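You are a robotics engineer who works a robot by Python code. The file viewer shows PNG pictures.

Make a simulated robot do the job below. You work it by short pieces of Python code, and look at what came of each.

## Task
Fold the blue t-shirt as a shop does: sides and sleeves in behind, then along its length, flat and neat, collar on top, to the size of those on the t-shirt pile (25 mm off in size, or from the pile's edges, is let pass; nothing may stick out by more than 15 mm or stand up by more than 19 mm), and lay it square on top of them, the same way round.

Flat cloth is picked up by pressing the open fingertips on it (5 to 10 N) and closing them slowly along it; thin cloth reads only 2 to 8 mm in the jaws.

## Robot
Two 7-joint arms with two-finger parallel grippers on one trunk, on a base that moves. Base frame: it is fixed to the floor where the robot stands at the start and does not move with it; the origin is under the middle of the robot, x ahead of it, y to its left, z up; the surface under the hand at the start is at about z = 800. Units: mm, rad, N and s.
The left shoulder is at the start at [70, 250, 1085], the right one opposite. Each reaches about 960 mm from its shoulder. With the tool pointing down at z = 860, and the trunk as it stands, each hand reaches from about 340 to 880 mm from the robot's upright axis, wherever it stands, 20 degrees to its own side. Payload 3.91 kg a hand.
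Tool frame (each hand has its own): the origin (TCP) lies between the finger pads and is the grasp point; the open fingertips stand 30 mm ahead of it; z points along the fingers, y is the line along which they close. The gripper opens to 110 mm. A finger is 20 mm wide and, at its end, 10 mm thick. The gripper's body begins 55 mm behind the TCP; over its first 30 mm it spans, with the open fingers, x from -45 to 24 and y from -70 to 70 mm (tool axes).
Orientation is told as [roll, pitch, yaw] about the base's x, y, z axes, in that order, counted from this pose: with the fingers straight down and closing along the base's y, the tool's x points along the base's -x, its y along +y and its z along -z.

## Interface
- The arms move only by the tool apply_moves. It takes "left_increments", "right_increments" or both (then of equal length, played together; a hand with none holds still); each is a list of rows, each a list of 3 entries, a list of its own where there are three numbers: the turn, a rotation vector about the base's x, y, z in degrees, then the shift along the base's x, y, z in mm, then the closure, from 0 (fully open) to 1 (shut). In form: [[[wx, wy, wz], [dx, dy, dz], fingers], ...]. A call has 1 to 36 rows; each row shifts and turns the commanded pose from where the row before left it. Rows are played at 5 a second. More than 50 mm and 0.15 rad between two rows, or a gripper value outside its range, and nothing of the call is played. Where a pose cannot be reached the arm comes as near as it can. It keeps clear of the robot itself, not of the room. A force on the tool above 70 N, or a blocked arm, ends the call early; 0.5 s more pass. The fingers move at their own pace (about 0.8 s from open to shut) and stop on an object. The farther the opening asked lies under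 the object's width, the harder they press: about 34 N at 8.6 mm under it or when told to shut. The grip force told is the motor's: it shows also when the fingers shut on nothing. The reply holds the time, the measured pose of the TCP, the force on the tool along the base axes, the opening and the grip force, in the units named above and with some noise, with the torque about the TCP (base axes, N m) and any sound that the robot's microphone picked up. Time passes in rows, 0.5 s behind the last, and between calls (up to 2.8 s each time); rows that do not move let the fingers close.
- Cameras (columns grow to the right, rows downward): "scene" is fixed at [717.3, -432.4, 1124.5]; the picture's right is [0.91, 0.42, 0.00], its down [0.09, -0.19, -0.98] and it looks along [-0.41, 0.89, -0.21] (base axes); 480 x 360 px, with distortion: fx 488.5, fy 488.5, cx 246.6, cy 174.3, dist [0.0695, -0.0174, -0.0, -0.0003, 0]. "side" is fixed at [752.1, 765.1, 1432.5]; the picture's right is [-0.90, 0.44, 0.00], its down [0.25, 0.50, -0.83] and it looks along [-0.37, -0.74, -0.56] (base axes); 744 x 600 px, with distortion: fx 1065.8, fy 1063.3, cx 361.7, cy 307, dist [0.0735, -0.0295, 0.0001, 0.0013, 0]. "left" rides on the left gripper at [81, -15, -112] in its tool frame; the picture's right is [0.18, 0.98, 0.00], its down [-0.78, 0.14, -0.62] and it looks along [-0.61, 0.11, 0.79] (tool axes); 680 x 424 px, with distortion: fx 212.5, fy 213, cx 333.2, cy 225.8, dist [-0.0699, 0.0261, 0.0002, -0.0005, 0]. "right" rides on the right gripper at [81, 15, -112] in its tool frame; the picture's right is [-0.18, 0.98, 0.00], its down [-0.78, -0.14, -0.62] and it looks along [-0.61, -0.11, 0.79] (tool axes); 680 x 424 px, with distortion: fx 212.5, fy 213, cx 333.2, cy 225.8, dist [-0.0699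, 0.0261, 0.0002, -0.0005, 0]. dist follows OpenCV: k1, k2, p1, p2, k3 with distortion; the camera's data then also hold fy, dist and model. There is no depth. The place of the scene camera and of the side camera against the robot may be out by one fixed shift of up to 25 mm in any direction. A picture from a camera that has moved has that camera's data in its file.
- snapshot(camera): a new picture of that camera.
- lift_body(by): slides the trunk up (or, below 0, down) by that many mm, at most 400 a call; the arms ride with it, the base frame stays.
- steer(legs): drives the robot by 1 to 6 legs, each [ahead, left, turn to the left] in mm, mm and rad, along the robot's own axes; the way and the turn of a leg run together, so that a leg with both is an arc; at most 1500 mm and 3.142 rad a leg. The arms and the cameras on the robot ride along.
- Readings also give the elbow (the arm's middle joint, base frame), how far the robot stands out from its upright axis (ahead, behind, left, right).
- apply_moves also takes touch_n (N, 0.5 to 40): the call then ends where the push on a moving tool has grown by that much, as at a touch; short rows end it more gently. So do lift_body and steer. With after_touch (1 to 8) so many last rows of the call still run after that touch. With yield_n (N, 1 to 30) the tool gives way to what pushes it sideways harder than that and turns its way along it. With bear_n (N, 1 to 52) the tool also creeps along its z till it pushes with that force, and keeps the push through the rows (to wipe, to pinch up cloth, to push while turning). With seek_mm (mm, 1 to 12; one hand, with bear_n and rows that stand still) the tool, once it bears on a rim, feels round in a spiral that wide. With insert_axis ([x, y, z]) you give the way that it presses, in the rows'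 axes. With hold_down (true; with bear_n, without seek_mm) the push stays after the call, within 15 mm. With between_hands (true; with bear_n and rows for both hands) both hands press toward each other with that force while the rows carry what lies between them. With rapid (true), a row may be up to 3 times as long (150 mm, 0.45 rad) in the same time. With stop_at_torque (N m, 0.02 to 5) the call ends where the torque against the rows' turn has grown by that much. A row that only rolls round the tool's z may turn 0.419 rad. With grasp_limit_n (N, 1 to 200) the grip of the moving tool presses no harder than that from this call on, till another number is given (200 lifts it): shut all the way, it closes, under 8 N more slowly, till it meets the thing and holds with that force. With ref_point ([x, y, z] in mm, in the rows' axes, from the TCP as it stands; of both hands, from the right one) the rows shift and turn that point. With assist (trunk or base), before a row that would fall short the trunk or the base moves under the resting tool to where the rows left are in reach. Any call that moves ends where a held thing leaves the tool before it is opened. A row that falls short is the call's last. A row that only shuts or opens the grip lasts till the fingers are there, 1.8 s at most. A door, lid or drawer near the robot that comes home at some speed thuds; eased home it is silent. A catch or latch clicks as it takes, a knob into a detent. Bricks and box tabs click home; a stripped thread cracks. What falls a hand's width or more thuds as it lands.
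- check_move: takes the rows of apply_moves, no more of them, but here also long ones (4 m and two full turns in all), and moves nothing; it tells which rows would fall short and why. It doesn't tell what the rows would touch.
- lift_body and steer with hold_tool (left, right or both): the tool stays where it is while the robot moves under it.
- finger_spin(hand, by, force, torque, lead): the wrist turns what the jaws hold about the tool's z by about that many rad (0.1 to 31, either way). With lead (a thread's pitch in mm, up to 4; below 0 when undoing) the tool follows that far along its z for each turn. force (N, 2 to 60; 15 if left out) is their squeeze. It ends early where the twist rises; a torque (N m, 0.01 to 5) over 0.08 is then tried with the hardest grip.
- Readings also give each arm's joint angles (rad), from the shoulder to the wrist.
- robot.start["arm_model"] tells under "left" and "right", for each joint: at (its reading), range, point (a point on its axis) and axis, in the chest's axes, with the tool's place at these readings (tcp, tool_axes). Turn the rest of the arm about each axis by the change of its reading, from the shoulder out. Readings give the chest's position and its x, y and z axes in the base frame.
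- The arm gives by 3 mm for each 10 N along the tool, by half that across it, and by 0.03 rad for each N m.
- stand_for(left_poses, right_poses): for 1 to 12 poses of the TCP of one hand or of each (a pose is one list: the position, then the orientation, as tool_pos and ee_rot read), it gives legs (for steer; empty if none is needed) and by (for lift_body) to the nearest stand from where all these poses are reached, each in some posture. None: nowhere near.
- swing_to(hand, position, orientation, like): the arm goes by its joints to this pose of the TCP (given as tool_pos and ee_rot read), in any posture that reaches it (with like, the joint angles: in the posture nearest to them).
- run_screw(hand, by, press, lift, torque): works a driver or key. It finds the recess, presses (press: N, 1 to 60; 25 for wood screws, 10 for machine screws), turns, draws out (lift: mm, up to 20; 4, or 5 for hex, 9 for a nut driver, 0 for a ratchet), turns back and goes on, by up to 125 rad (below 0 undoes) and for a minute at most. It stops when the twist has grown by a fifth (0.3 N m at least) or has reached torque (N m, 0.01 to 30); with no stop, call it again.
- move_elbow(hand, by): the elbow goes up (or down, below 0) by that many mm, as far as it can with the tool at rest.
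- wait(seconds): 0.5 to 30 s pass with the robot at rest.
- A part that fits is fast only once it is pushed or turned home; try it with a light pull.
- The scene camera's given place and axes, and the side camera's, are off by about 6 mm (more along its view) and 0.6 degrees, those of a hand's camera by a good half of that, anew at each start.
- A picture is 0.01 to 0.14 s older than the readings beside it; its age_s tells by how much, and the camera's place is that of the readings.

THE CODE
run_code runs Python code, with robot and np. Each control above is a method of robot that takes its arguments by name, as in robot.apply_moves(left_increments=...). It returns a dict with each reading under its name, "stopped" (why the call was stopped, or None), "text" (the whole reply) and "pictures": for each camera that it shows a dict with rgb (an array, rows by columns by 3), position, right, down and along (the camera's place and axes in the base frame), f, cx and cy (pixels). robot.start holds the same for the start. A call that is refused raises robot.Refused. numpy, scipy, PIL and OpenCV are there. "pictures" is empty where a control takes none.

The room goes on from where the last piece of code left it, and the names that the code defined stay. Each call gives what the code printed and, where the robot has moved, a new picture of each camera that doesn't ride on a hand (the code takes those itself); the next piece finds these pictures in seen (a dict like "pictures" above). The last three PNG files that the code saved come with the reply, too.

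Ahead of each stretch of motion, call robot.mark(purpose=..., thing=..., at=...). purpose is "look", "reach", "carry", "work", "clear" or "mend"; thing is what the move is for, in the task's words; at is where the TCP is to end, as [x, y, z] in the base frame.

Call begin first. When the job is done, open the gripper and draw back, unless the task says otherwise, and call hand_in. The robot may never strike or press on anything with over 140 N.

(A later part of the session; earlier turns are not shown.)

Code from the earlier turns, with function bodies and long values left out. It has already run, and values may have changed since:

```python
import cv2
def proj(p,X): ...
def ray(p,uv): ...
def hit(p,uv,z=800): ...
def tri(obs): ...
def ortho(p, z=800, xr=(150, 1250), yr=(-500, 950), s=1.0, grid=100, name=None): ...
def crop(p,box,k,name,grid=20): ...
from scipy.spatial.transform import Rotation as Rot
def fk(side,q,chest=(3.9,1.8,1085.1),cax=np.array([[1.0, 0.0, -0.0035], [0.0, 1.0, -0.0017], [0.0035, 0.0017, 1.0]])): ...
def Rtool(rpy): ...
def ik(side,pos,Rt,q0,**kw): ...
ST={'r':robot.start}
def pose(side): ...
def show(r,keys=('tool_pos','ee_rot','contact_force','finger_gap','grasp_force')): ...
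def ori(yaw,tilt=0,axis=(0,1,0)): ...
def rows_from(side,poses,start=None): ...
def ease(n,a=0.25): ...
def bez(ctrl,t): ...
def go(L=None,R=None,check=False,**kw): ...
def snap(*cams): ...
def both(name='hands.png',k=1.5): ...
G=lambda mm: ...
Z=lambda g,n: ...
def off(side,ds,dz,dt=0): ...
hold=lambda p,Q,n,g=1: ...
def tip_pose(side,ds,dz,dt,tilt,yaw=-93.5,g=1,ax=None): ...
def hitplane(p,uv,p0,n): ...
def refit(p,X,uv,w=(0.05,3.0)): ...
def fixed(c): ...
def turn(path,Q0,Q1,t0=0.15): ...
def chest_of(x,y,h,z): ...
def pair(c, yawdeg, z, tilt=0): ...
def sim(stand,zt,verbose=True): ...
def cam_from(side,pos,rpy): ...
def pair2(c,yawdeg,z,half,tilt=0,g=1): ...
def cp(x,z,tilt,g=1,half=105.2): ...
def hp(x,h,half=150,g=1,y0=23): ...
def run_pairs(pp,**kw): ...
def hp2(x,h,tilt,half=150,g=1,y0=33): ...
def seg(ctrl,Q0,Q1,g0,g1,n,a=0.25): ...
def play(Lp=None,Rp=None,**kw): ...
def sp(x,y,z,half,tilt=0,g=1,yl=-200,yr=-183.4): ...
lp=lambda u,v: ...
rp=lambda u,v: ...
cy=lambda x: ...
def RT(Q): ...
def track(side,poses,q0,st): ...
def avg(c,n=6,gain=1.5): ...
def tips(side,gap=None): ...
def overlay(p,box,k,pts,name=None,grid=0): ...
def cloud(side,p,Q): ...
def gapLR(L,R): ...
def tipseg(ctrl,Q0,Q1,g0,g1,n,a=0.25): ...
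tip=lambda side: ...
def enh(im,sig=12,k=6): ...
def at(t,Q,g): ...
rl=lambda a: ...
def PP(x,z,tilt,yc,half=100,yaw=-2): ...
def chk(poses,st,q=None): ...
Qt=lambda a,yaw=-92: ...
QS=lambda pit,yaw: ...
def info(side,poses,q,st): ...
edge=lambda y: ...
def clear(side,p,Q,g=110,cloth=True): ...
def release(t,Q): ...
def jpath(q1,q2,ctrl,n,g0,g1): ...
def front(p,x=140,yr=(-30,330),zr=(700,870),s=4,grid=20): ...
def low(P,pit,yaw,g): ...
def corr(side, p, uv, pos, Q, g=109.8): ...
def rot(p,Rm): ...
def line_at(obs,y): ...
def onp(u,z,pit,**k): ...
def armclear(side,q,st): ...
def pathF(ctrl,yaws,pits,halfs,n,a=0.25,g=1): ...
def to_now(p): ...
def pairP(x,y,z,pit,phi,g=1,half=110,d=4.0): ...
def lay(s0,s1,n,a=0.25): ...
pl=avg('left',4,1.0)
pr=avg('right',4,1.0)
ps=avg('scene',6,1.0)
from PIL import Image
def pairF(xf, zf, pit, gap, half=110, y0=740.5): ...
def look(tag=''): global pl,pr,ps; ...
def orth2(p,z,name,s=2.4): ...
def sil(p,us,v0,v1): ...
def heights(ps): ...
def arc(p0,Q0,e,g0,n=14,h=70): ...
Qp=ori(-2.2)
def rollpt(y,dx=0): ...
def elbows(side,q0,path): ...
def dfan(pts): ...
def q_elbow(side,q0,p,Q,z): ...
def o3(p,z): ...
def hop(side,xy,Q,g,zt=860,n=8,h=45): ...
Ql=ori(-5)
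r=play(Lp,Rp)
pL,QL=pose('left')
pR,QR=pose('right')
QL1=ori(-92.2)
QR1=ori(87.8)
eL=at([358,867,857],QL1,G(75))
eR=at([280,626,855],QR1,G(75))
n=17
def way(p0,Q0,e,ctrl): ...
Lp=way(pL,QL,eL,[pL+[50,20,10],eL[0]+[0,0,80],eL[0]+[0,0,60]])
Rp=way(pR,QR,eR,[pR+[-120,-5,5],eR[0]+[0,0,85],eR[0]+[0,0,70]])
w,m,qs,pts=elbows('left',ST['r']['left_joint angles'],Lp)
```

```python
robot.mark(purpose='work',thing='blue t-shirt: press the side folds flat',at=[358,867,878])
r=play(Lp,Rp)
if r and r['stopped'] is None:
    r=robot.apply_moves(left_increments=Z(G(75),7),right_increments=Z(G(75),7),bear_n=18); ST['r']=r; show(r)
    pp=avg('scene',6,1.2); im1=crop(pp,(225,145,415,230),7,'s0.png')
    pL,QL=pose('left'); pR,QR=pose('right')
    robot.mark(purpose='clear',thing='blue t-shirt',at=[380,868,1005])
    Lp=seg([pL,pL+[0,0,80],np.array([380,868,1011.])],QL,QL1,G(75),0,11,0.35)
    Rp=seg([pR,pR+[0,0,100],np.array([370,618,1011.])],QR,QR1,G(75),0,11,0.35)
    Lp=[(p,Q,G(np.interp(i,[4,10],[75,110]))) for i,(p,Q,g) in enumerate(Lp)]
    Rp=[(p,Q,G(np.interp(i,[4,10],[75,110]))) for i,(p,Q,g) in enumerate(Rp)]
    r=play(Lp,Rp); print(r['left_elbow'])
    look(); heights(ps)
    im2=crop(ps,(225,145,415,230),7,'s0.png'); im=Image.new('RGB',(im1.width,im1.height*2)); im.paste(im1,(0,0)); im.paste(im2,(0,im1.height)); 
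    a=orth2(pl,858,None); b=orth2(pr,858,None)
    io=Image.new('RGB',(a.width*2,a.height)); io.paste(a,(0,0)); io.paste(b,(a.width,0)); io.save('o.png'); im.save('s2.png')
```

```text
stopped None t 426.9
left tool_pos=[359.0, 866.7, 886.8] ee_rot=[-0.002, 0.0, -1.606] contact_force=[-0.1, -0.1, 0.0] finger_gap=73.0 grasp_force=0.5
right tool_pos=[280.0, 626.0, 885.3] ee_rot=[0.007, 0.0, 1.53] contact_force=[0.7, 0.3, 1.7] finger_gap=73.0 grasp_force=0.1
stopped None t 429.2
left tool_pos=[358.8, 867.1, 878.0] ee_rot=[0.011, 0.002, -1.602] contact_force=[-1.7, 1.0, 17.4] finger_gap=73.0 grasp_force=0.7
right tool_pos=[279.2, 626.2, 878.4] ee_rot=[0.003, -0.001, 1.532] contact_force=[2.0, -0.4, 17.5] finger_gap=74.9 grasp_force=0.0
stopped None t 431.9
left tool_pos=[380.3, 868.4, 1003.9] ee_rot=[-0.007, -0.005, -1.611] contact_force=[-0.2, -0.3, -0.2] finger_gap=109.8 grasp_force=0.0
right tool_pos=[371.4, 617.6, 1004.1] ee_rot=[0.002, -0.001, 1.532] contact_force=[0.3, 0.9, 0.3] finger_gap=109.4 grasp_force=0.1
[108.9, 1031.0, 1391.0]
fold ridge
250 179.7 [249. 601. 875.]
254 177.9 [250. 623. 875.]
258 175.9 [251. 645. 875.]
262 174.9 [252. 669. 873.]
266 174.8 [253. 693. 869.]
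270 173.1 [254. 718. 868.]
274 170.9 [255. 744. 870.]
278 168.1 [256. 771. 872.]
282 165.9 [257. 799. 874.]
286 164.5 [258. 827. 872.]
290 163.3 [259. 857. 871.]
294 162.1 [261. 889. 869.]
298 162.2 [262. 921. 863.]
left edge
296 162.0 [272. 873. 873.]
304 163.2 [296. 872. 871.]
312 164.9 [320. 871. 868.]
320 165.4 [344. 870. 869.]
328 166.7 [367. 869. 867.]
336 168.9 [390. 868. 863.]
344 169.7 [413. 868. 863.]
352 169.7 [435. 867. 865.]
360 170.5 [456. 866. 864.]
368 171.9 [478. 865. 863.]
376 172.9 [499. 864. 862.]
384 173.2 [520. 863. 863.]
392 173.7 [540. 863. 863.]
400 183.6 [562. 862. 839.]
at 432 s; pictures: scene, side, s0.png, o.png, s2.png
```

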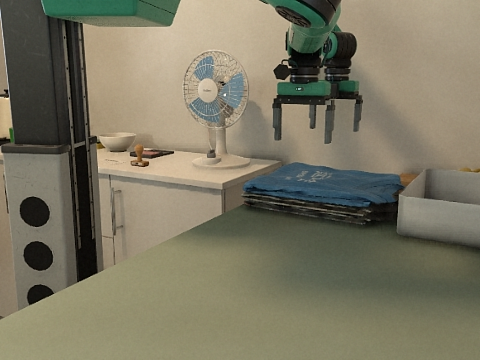

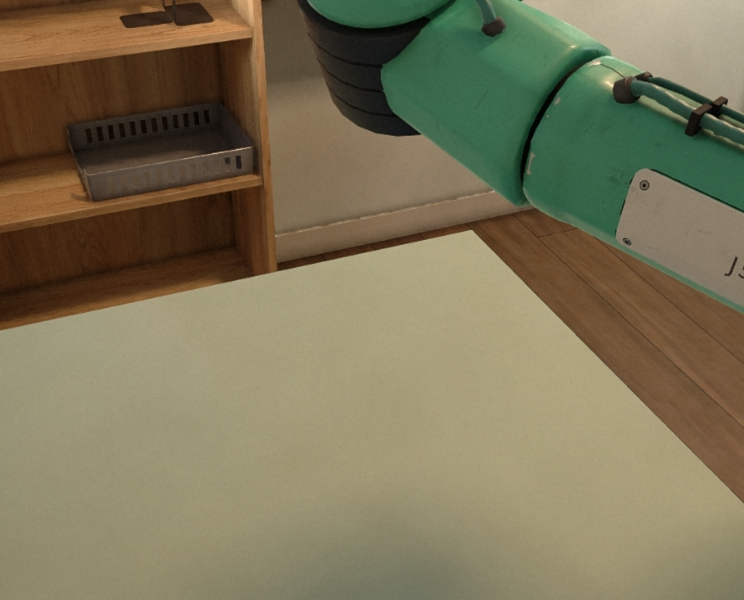

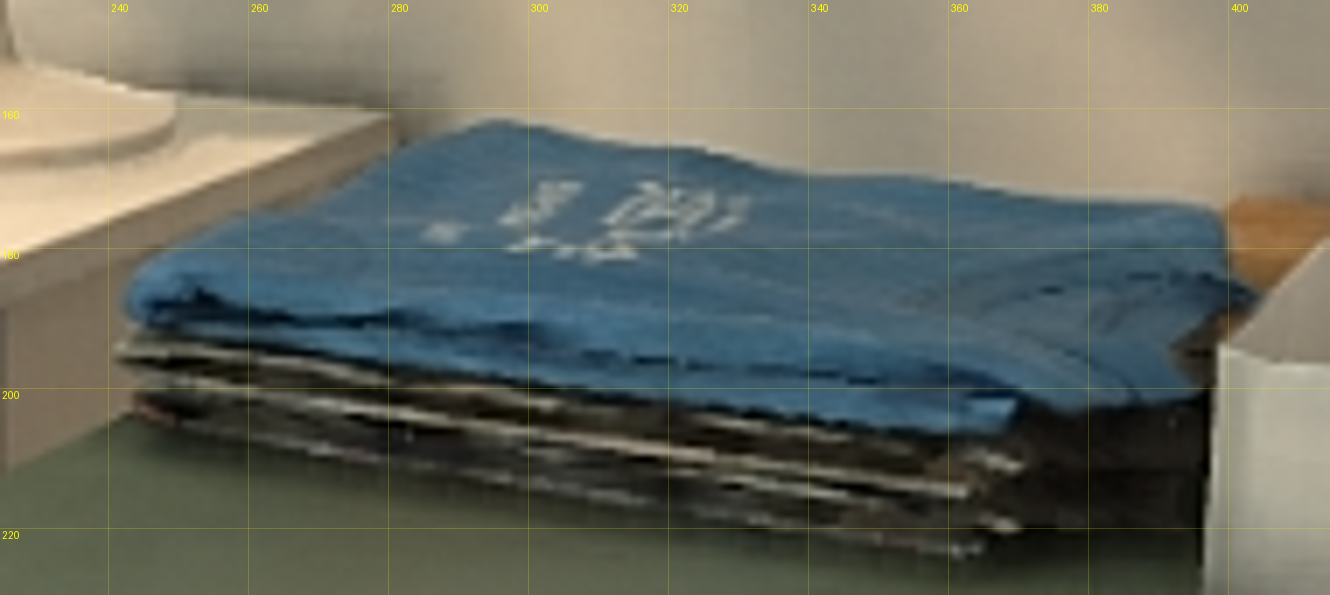

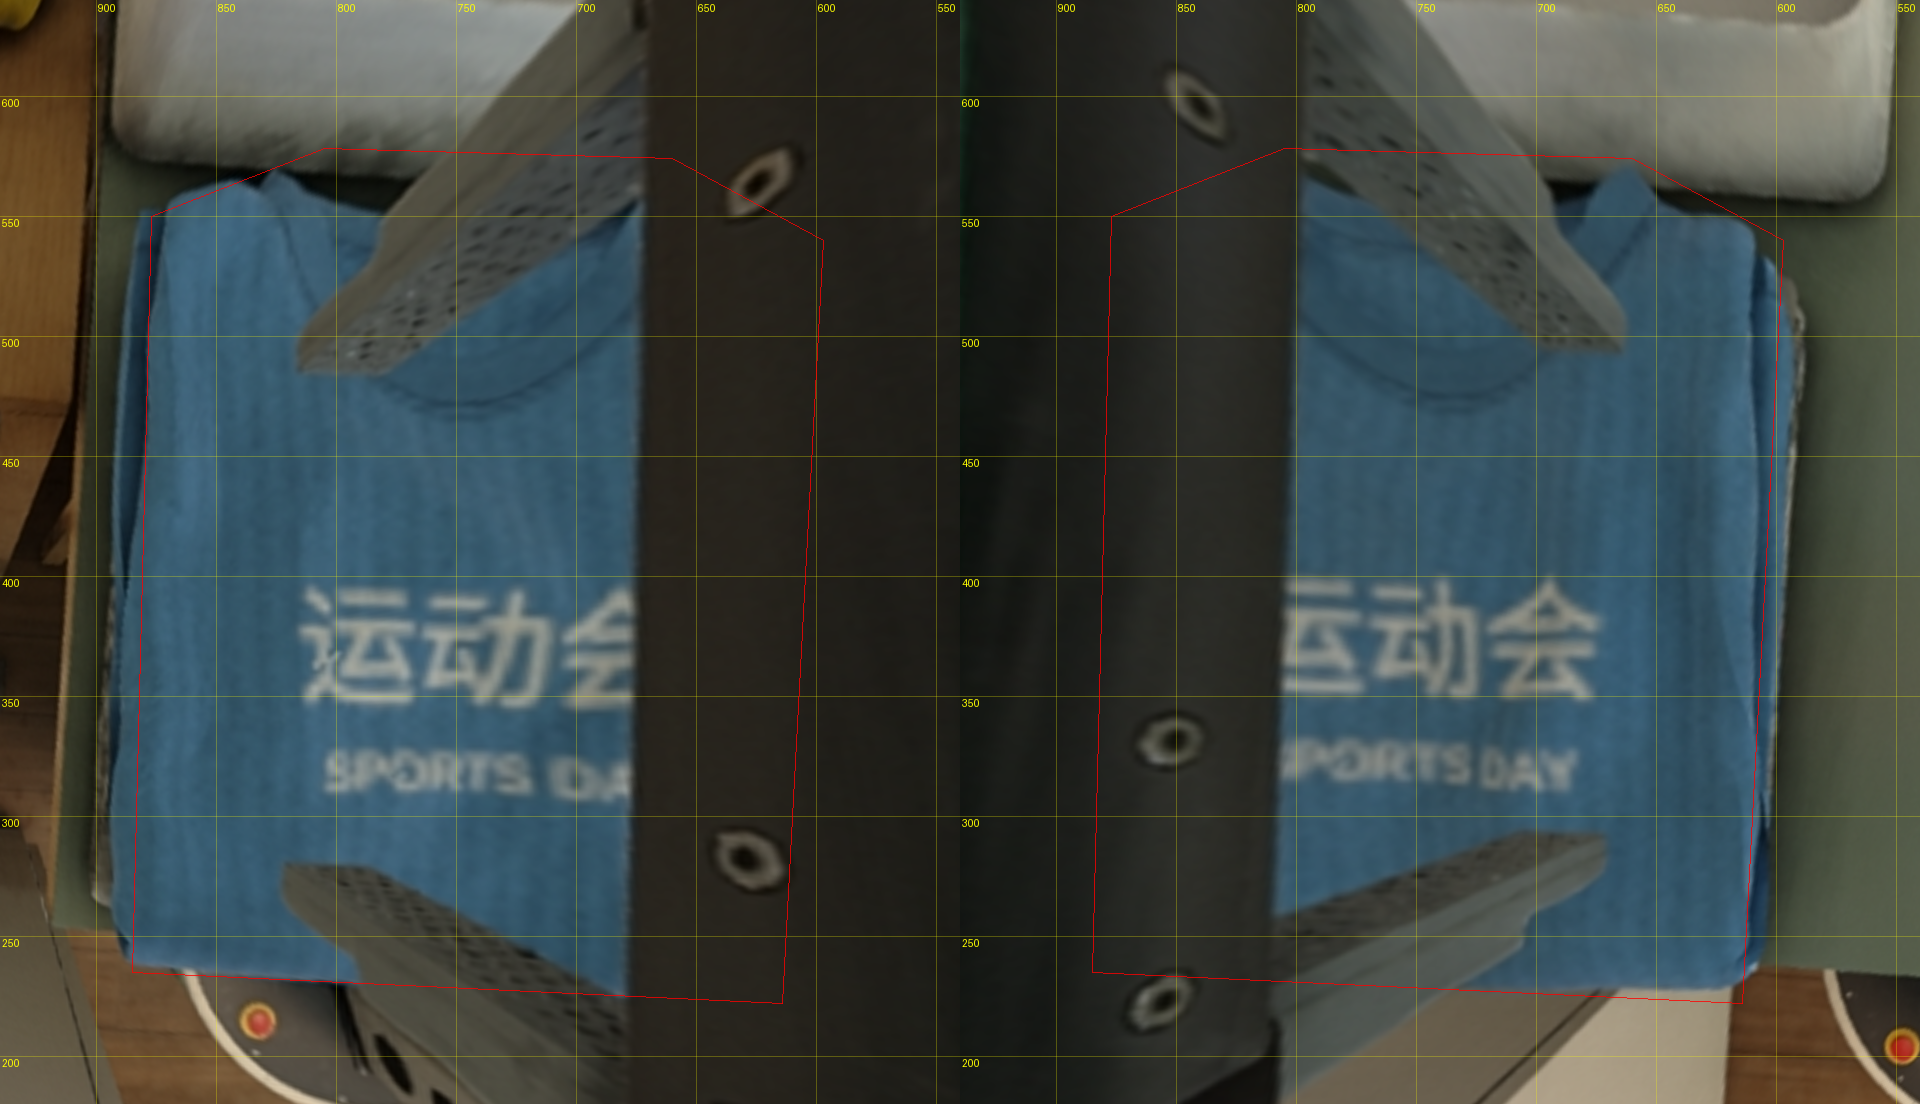

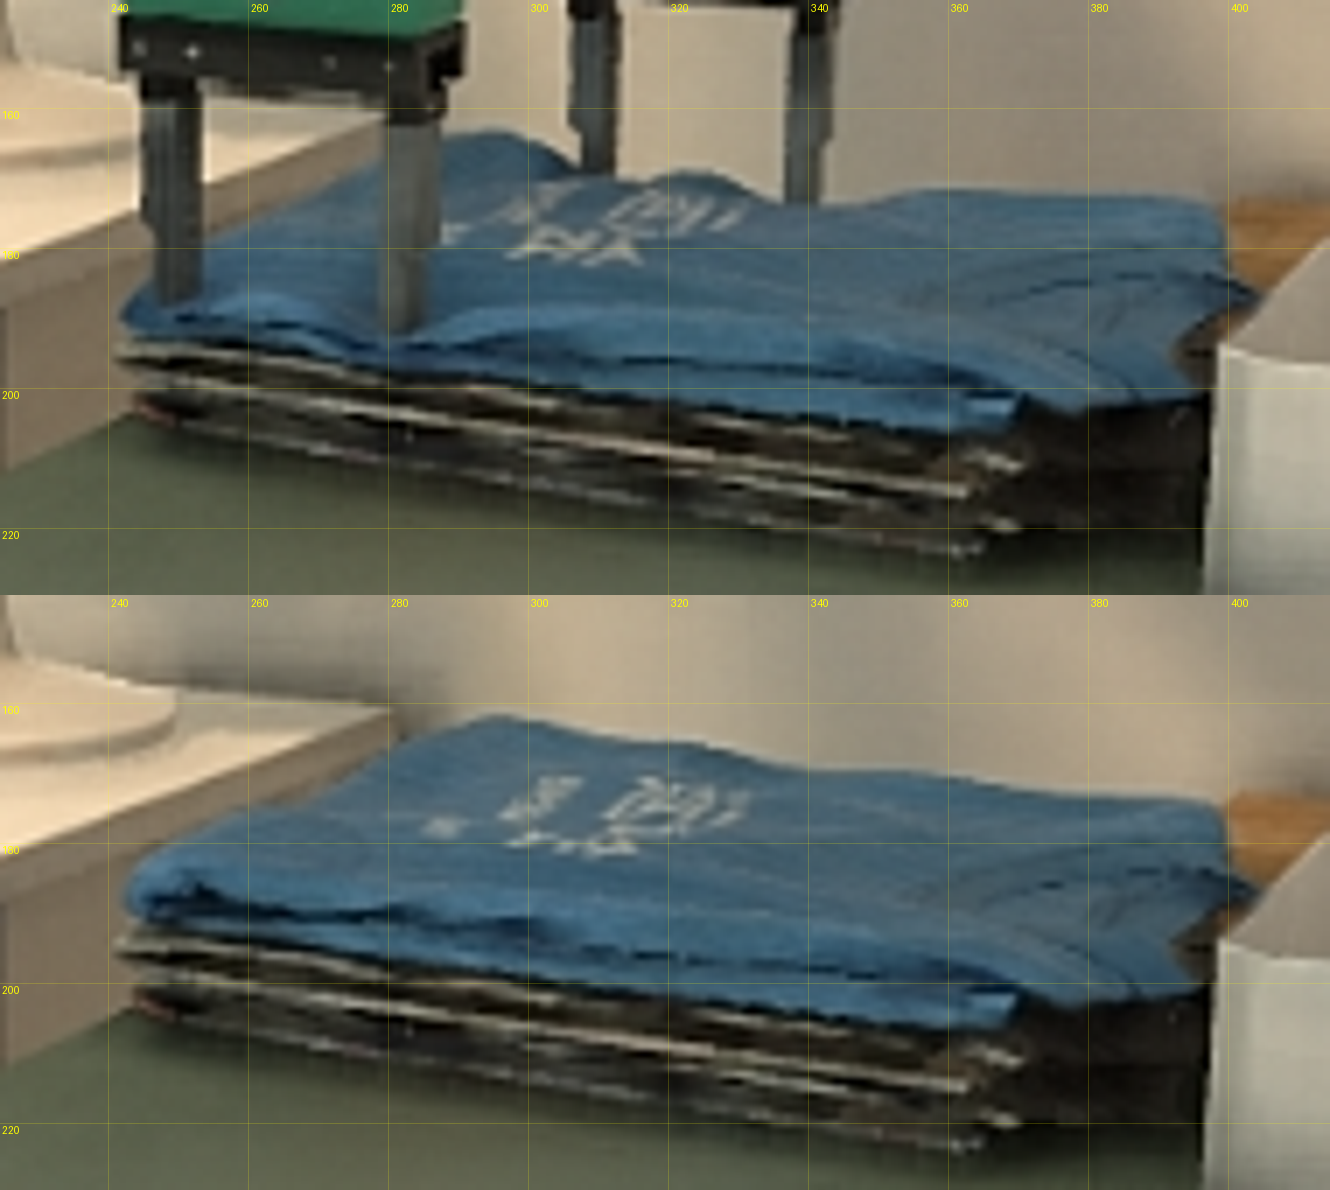

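```python
zs=np.arange(838,892,1.0)
def og(p,z):
    a=np.asarray(ortho(p,z,(220,580),(670,820),1.5,0)).astype(np.float32)
    g=np.log(a.mean(2)+5); return cv2.GaussianBlur(g,(0,0),1.0)-cv2.GaussianBlur(g,(0,0),7)
sc=[]
for z in zs:
    A=og(pl,z); B=np.roll(og(pr,z),7,0)
    bl=lambda X:cv2.blur(X,(37,37))
    sc.append(bl(A*B)/np.sqrt(bl(A*A)*bl(B*B)+1e-10))
sc=np.array(sc); H=zs[sc.argmax(0)]; C=sc.max(0)
print('x\\y',list(range(790,689,-20)))
for x in range(540,249,-20):
    i=int((580-x)*1.5); print(x,[ (int(H[i,int((820-y)*1.5)]) if C[i,int((820-y)*1.5)]>0.6 else None) for y in range(790,689,-20)])
Image.fromarray(pl['rgb']).resize((1360,848),Image.LANCZOS).save('l.png')
Image.fromarray(pr['rgb']).resize((1360,848),Image.LANCZOS).save('r.png')
```

```text
x\y [790, 770, 750, 730, 710, 690]
540 [None, None, None, None, None, None]
520 [None, None, None, None, None, None]
500 [None, None, None, 846, None, None]
480 [None, 851, 849, 849, 852, None]
460 [None, None, None, 852, None, None]
440 [845, None, None, None, None, None]
420 [853, 862, 864, None, None, None]
400 [861, 862, 865, 866, 865, None]
380 [855, 862, 861, None, 866, None]
360 [864, 861, 860, None, 865, 855]
340 [856, 860, 860, 861, 864, 860]
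320 [863, 863, 861, None, 865, None]
300 [846, 862, 875, 884, 866, None]
280 [None, None, None, None, None, None]
260 [None, None, None, None, None, None]
at 432 s; pictures: l.png, r.png
```

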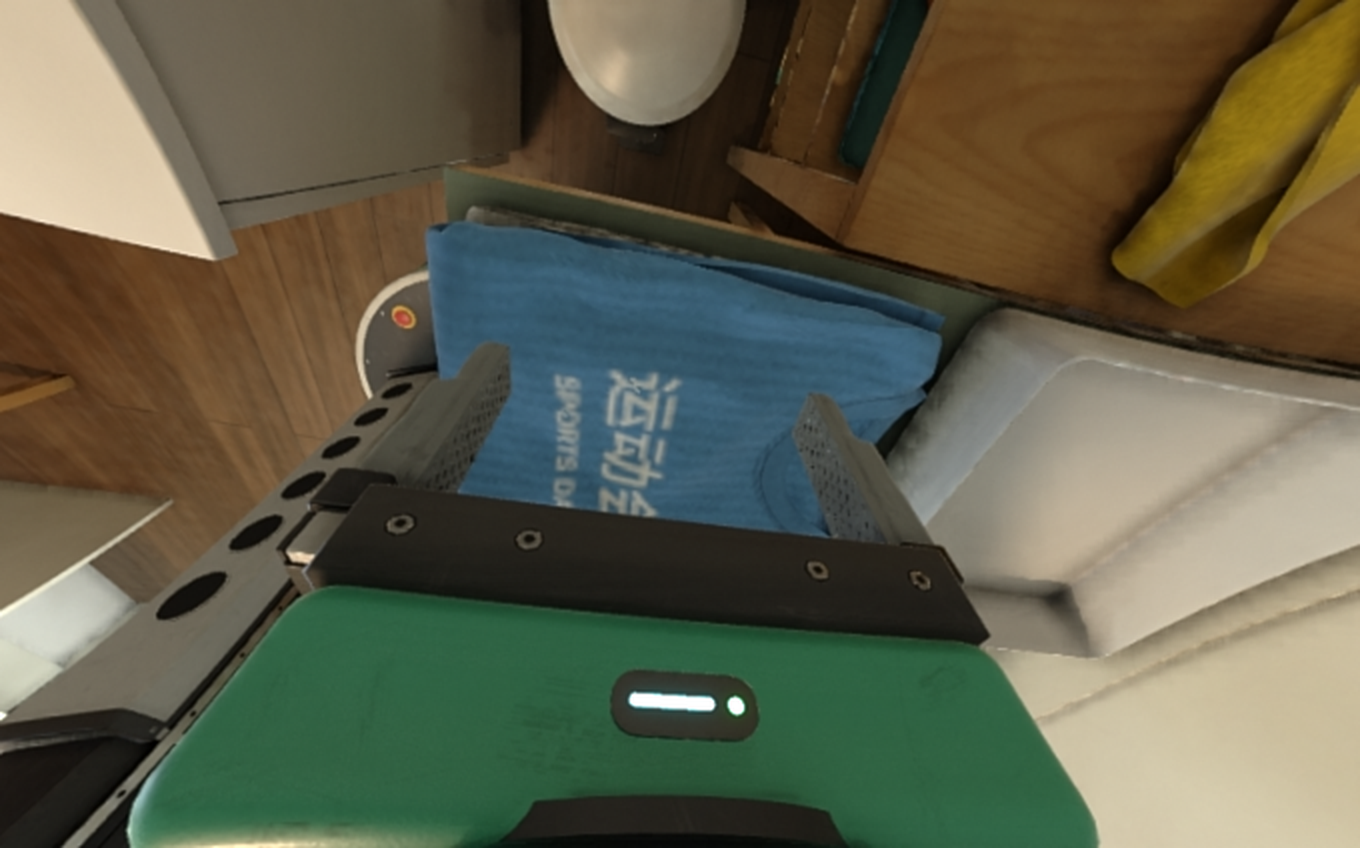

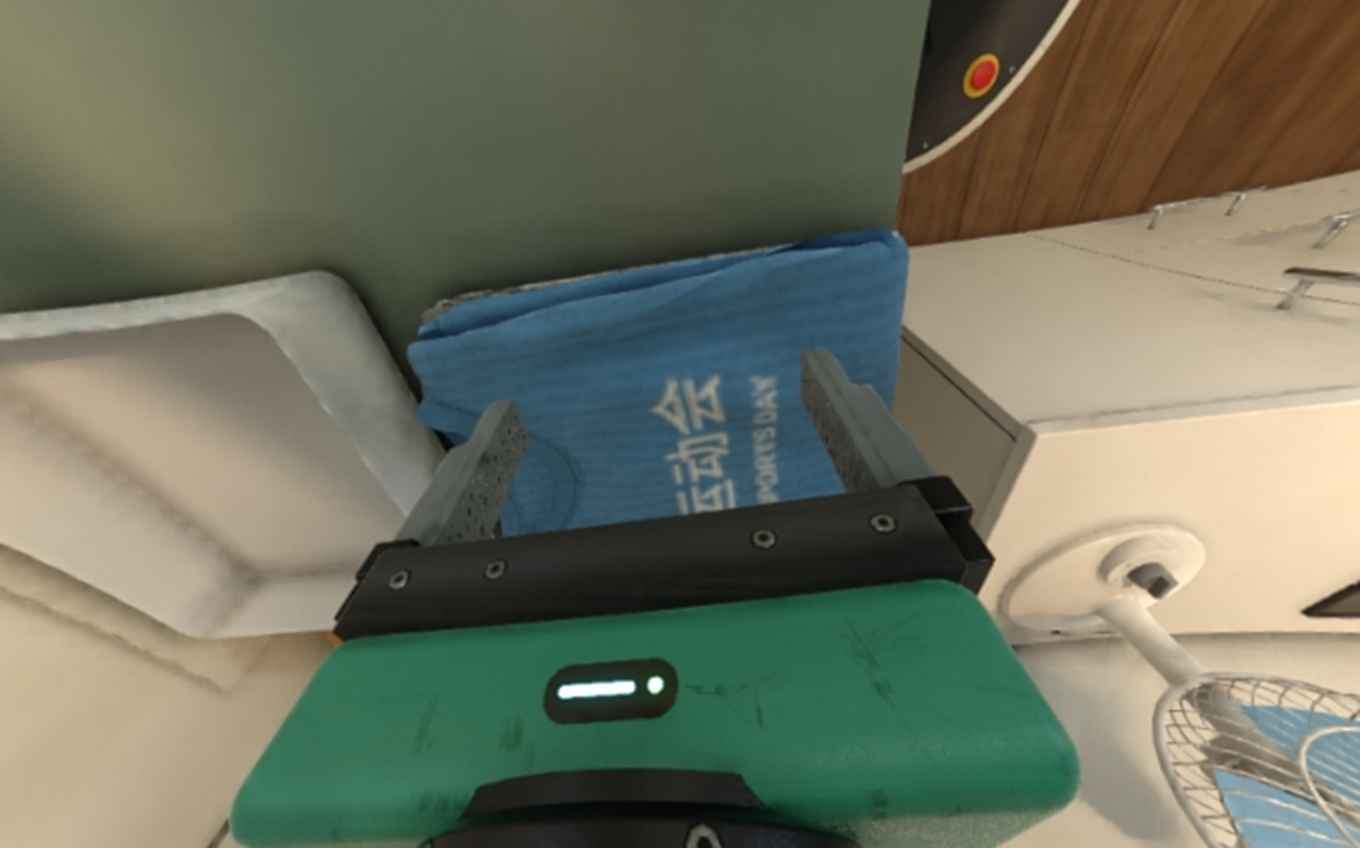

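```python
pL,QL=pose('left'); pR,QR=pose('right')
Lp=seg([pL,np.array([410,860,1120.])],QL,QL,0,0,9,0.4); Rp=seg([pR,pR+[0,0,70],np.array([410,550,1120.])],QR,QR,0,0,9,0.4)
w,m,qs,pts=elbows('left',ST['r']['left_joint angles'],Lp); print(w,m,np.round(pts[-1][3]),round(min(dfan(p) for p in pts)))
if w<1 and pts[-1][3][1]<1080:
    robot.mark(purpose='clear',thing='blue t-shirt',at=[410,860,1120])
    r=play(Lp,Rp)
    look(); heights(ps)
    a=orth2(pl,850,None); b=orth2(pr,850,None)
    io=Image.new('RGB',(a.width*2,a.height)); io.paste(a,(0,0)); io.paste(b,(a.width,0)); io.save('o.png')
```

```text
0.0 0.51 [ 107. 1033. 1433.] 175
stopped None t 434.1
left tool_pos=[410.0, 860.0, 1119.7] ee_rot=[-0.009, -0.007, -1.611] contact_force=[-0.1, -0.1, -0.6] finger_gap=109.8 grasp_force=0.0
right tool_pos=[409.5, 550.0, 1120.0] ee_rot=[0.0, -0.003, 1.534] contact_force=[0.4, 0.9, 0.4] finger_gap=109.4 grasp_force=0.0
fold ridge
250 179.6 [249. 601. 875.]
254 177.9 [250. 623. 875.]
258 175.8 [251. 645. 875.]
262 174.9 [252. 669. 873.]
266 174.9 [253. 693. 869.]
270 173.1 [254. 718. 869.]
274 170.9 [255. 744. 870.]
278 168.0 [256. 771. 873.]
282 165.7 [257. 799. 874.]
286 164.4 [258. 827. 873.]
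290 163.2 [259. 857. 871.]
294 162.0 [261. 889. 869.]
298 162.1 [262. 921. 863.]
left edge
296 161.9 [272. 873. 873.]
304 163.1 [296. 872. 871.]
312 164.9 [320. 871. 868.]
320 165.4 [344. 870. 869.]
328 166.8 [367. 869. 867.]
336 168.8 [390. 868. 863.]
344 169.7 [413. 868. 863.]
352 169.7 [435. 867. 865.]
360 170.5 [456. 866. 864.]
368 171.9 [478. 865. 863.]
376 172.9 [499. 864. 862.]
384 173.2 [520. 863. 863.]
392 173.7 [540. 863. 863.]
400 183.7 [562. 862. 839.]
at 434 s; pictures: scene, side, r.png, s.png, o.png
```

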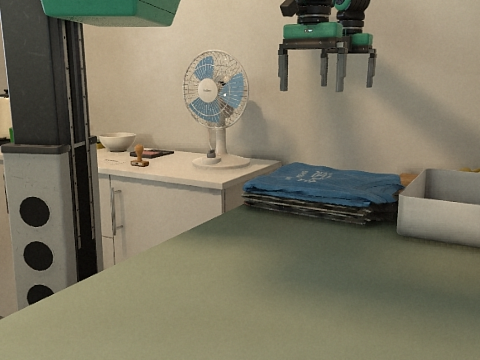

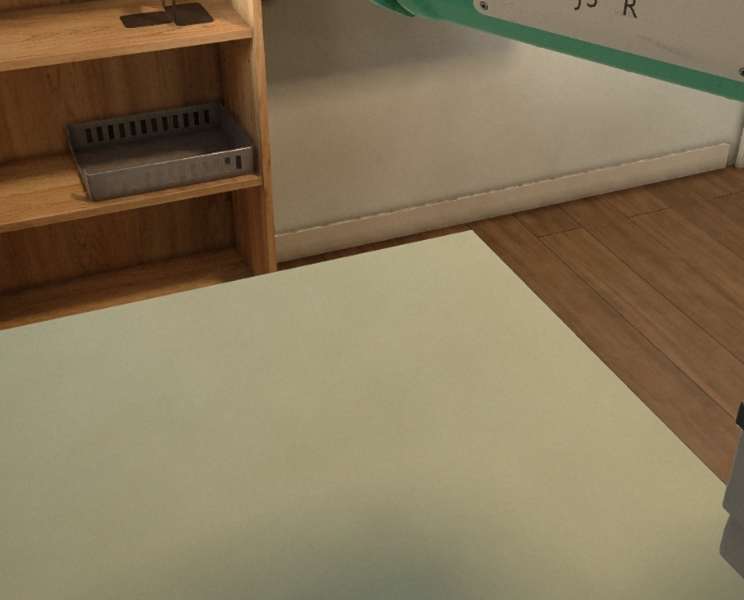

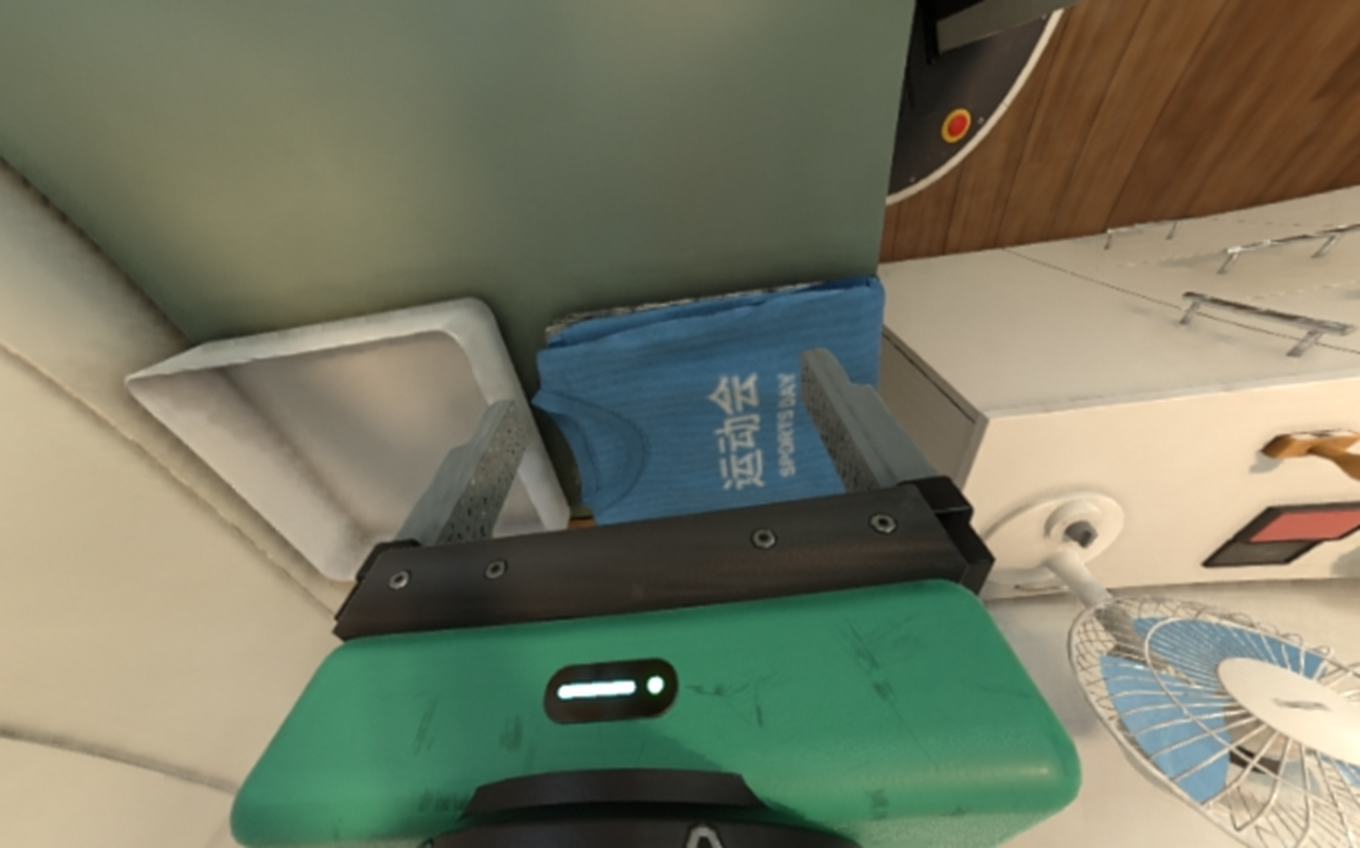

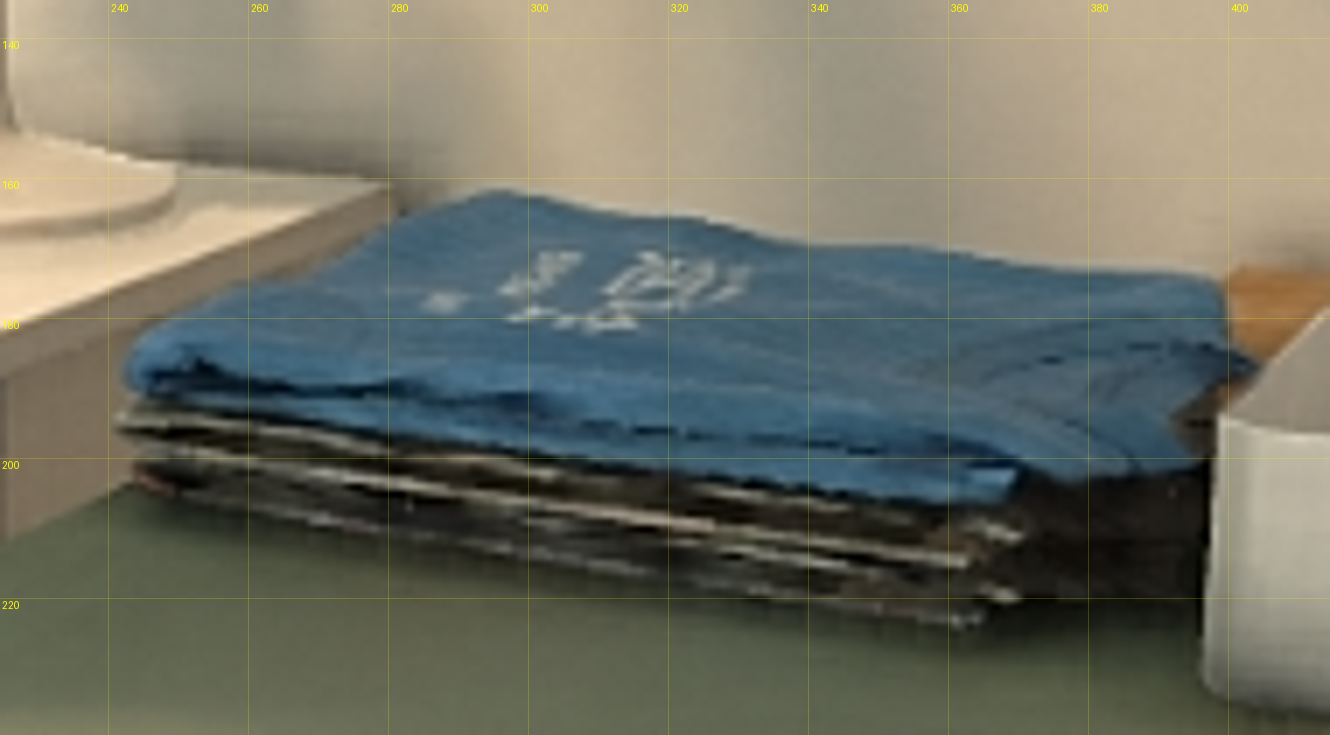

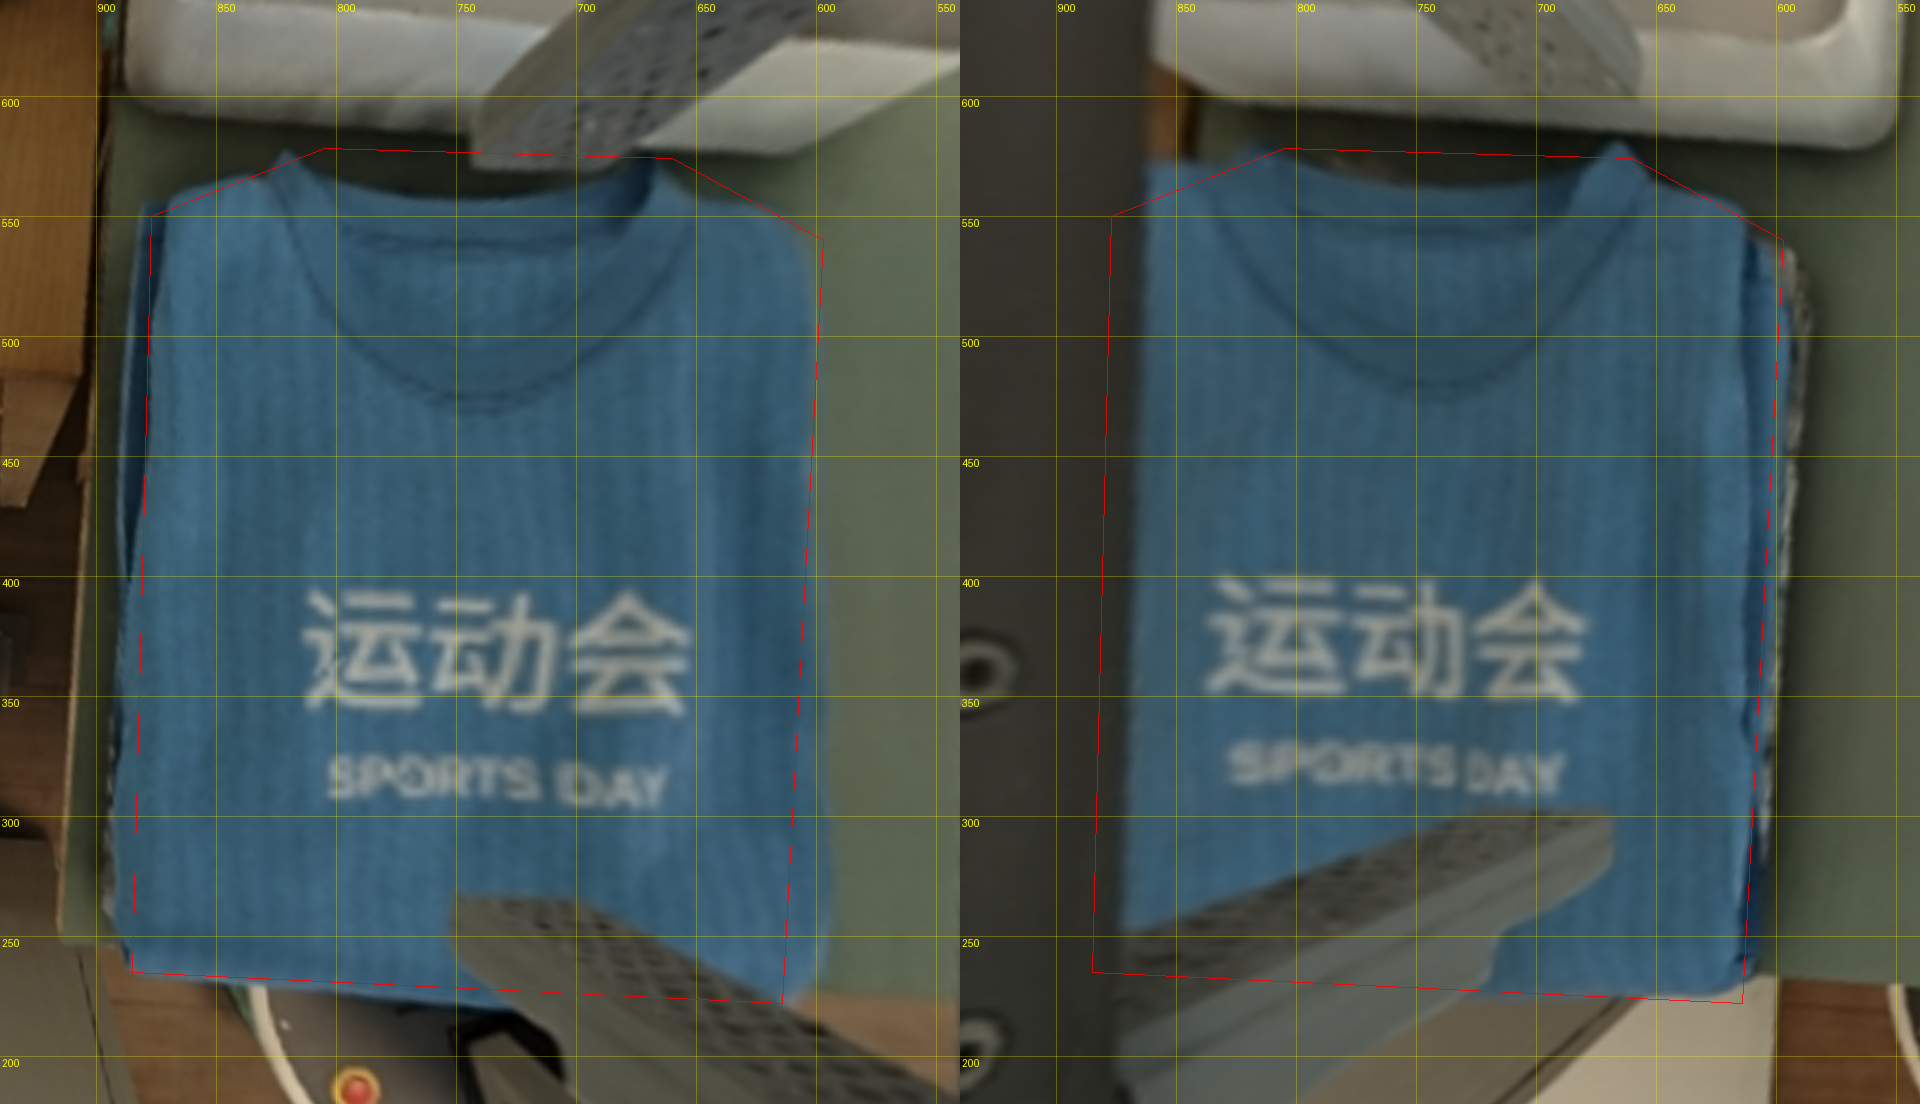

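Request:
hand_in()

```text
Handed in.
```

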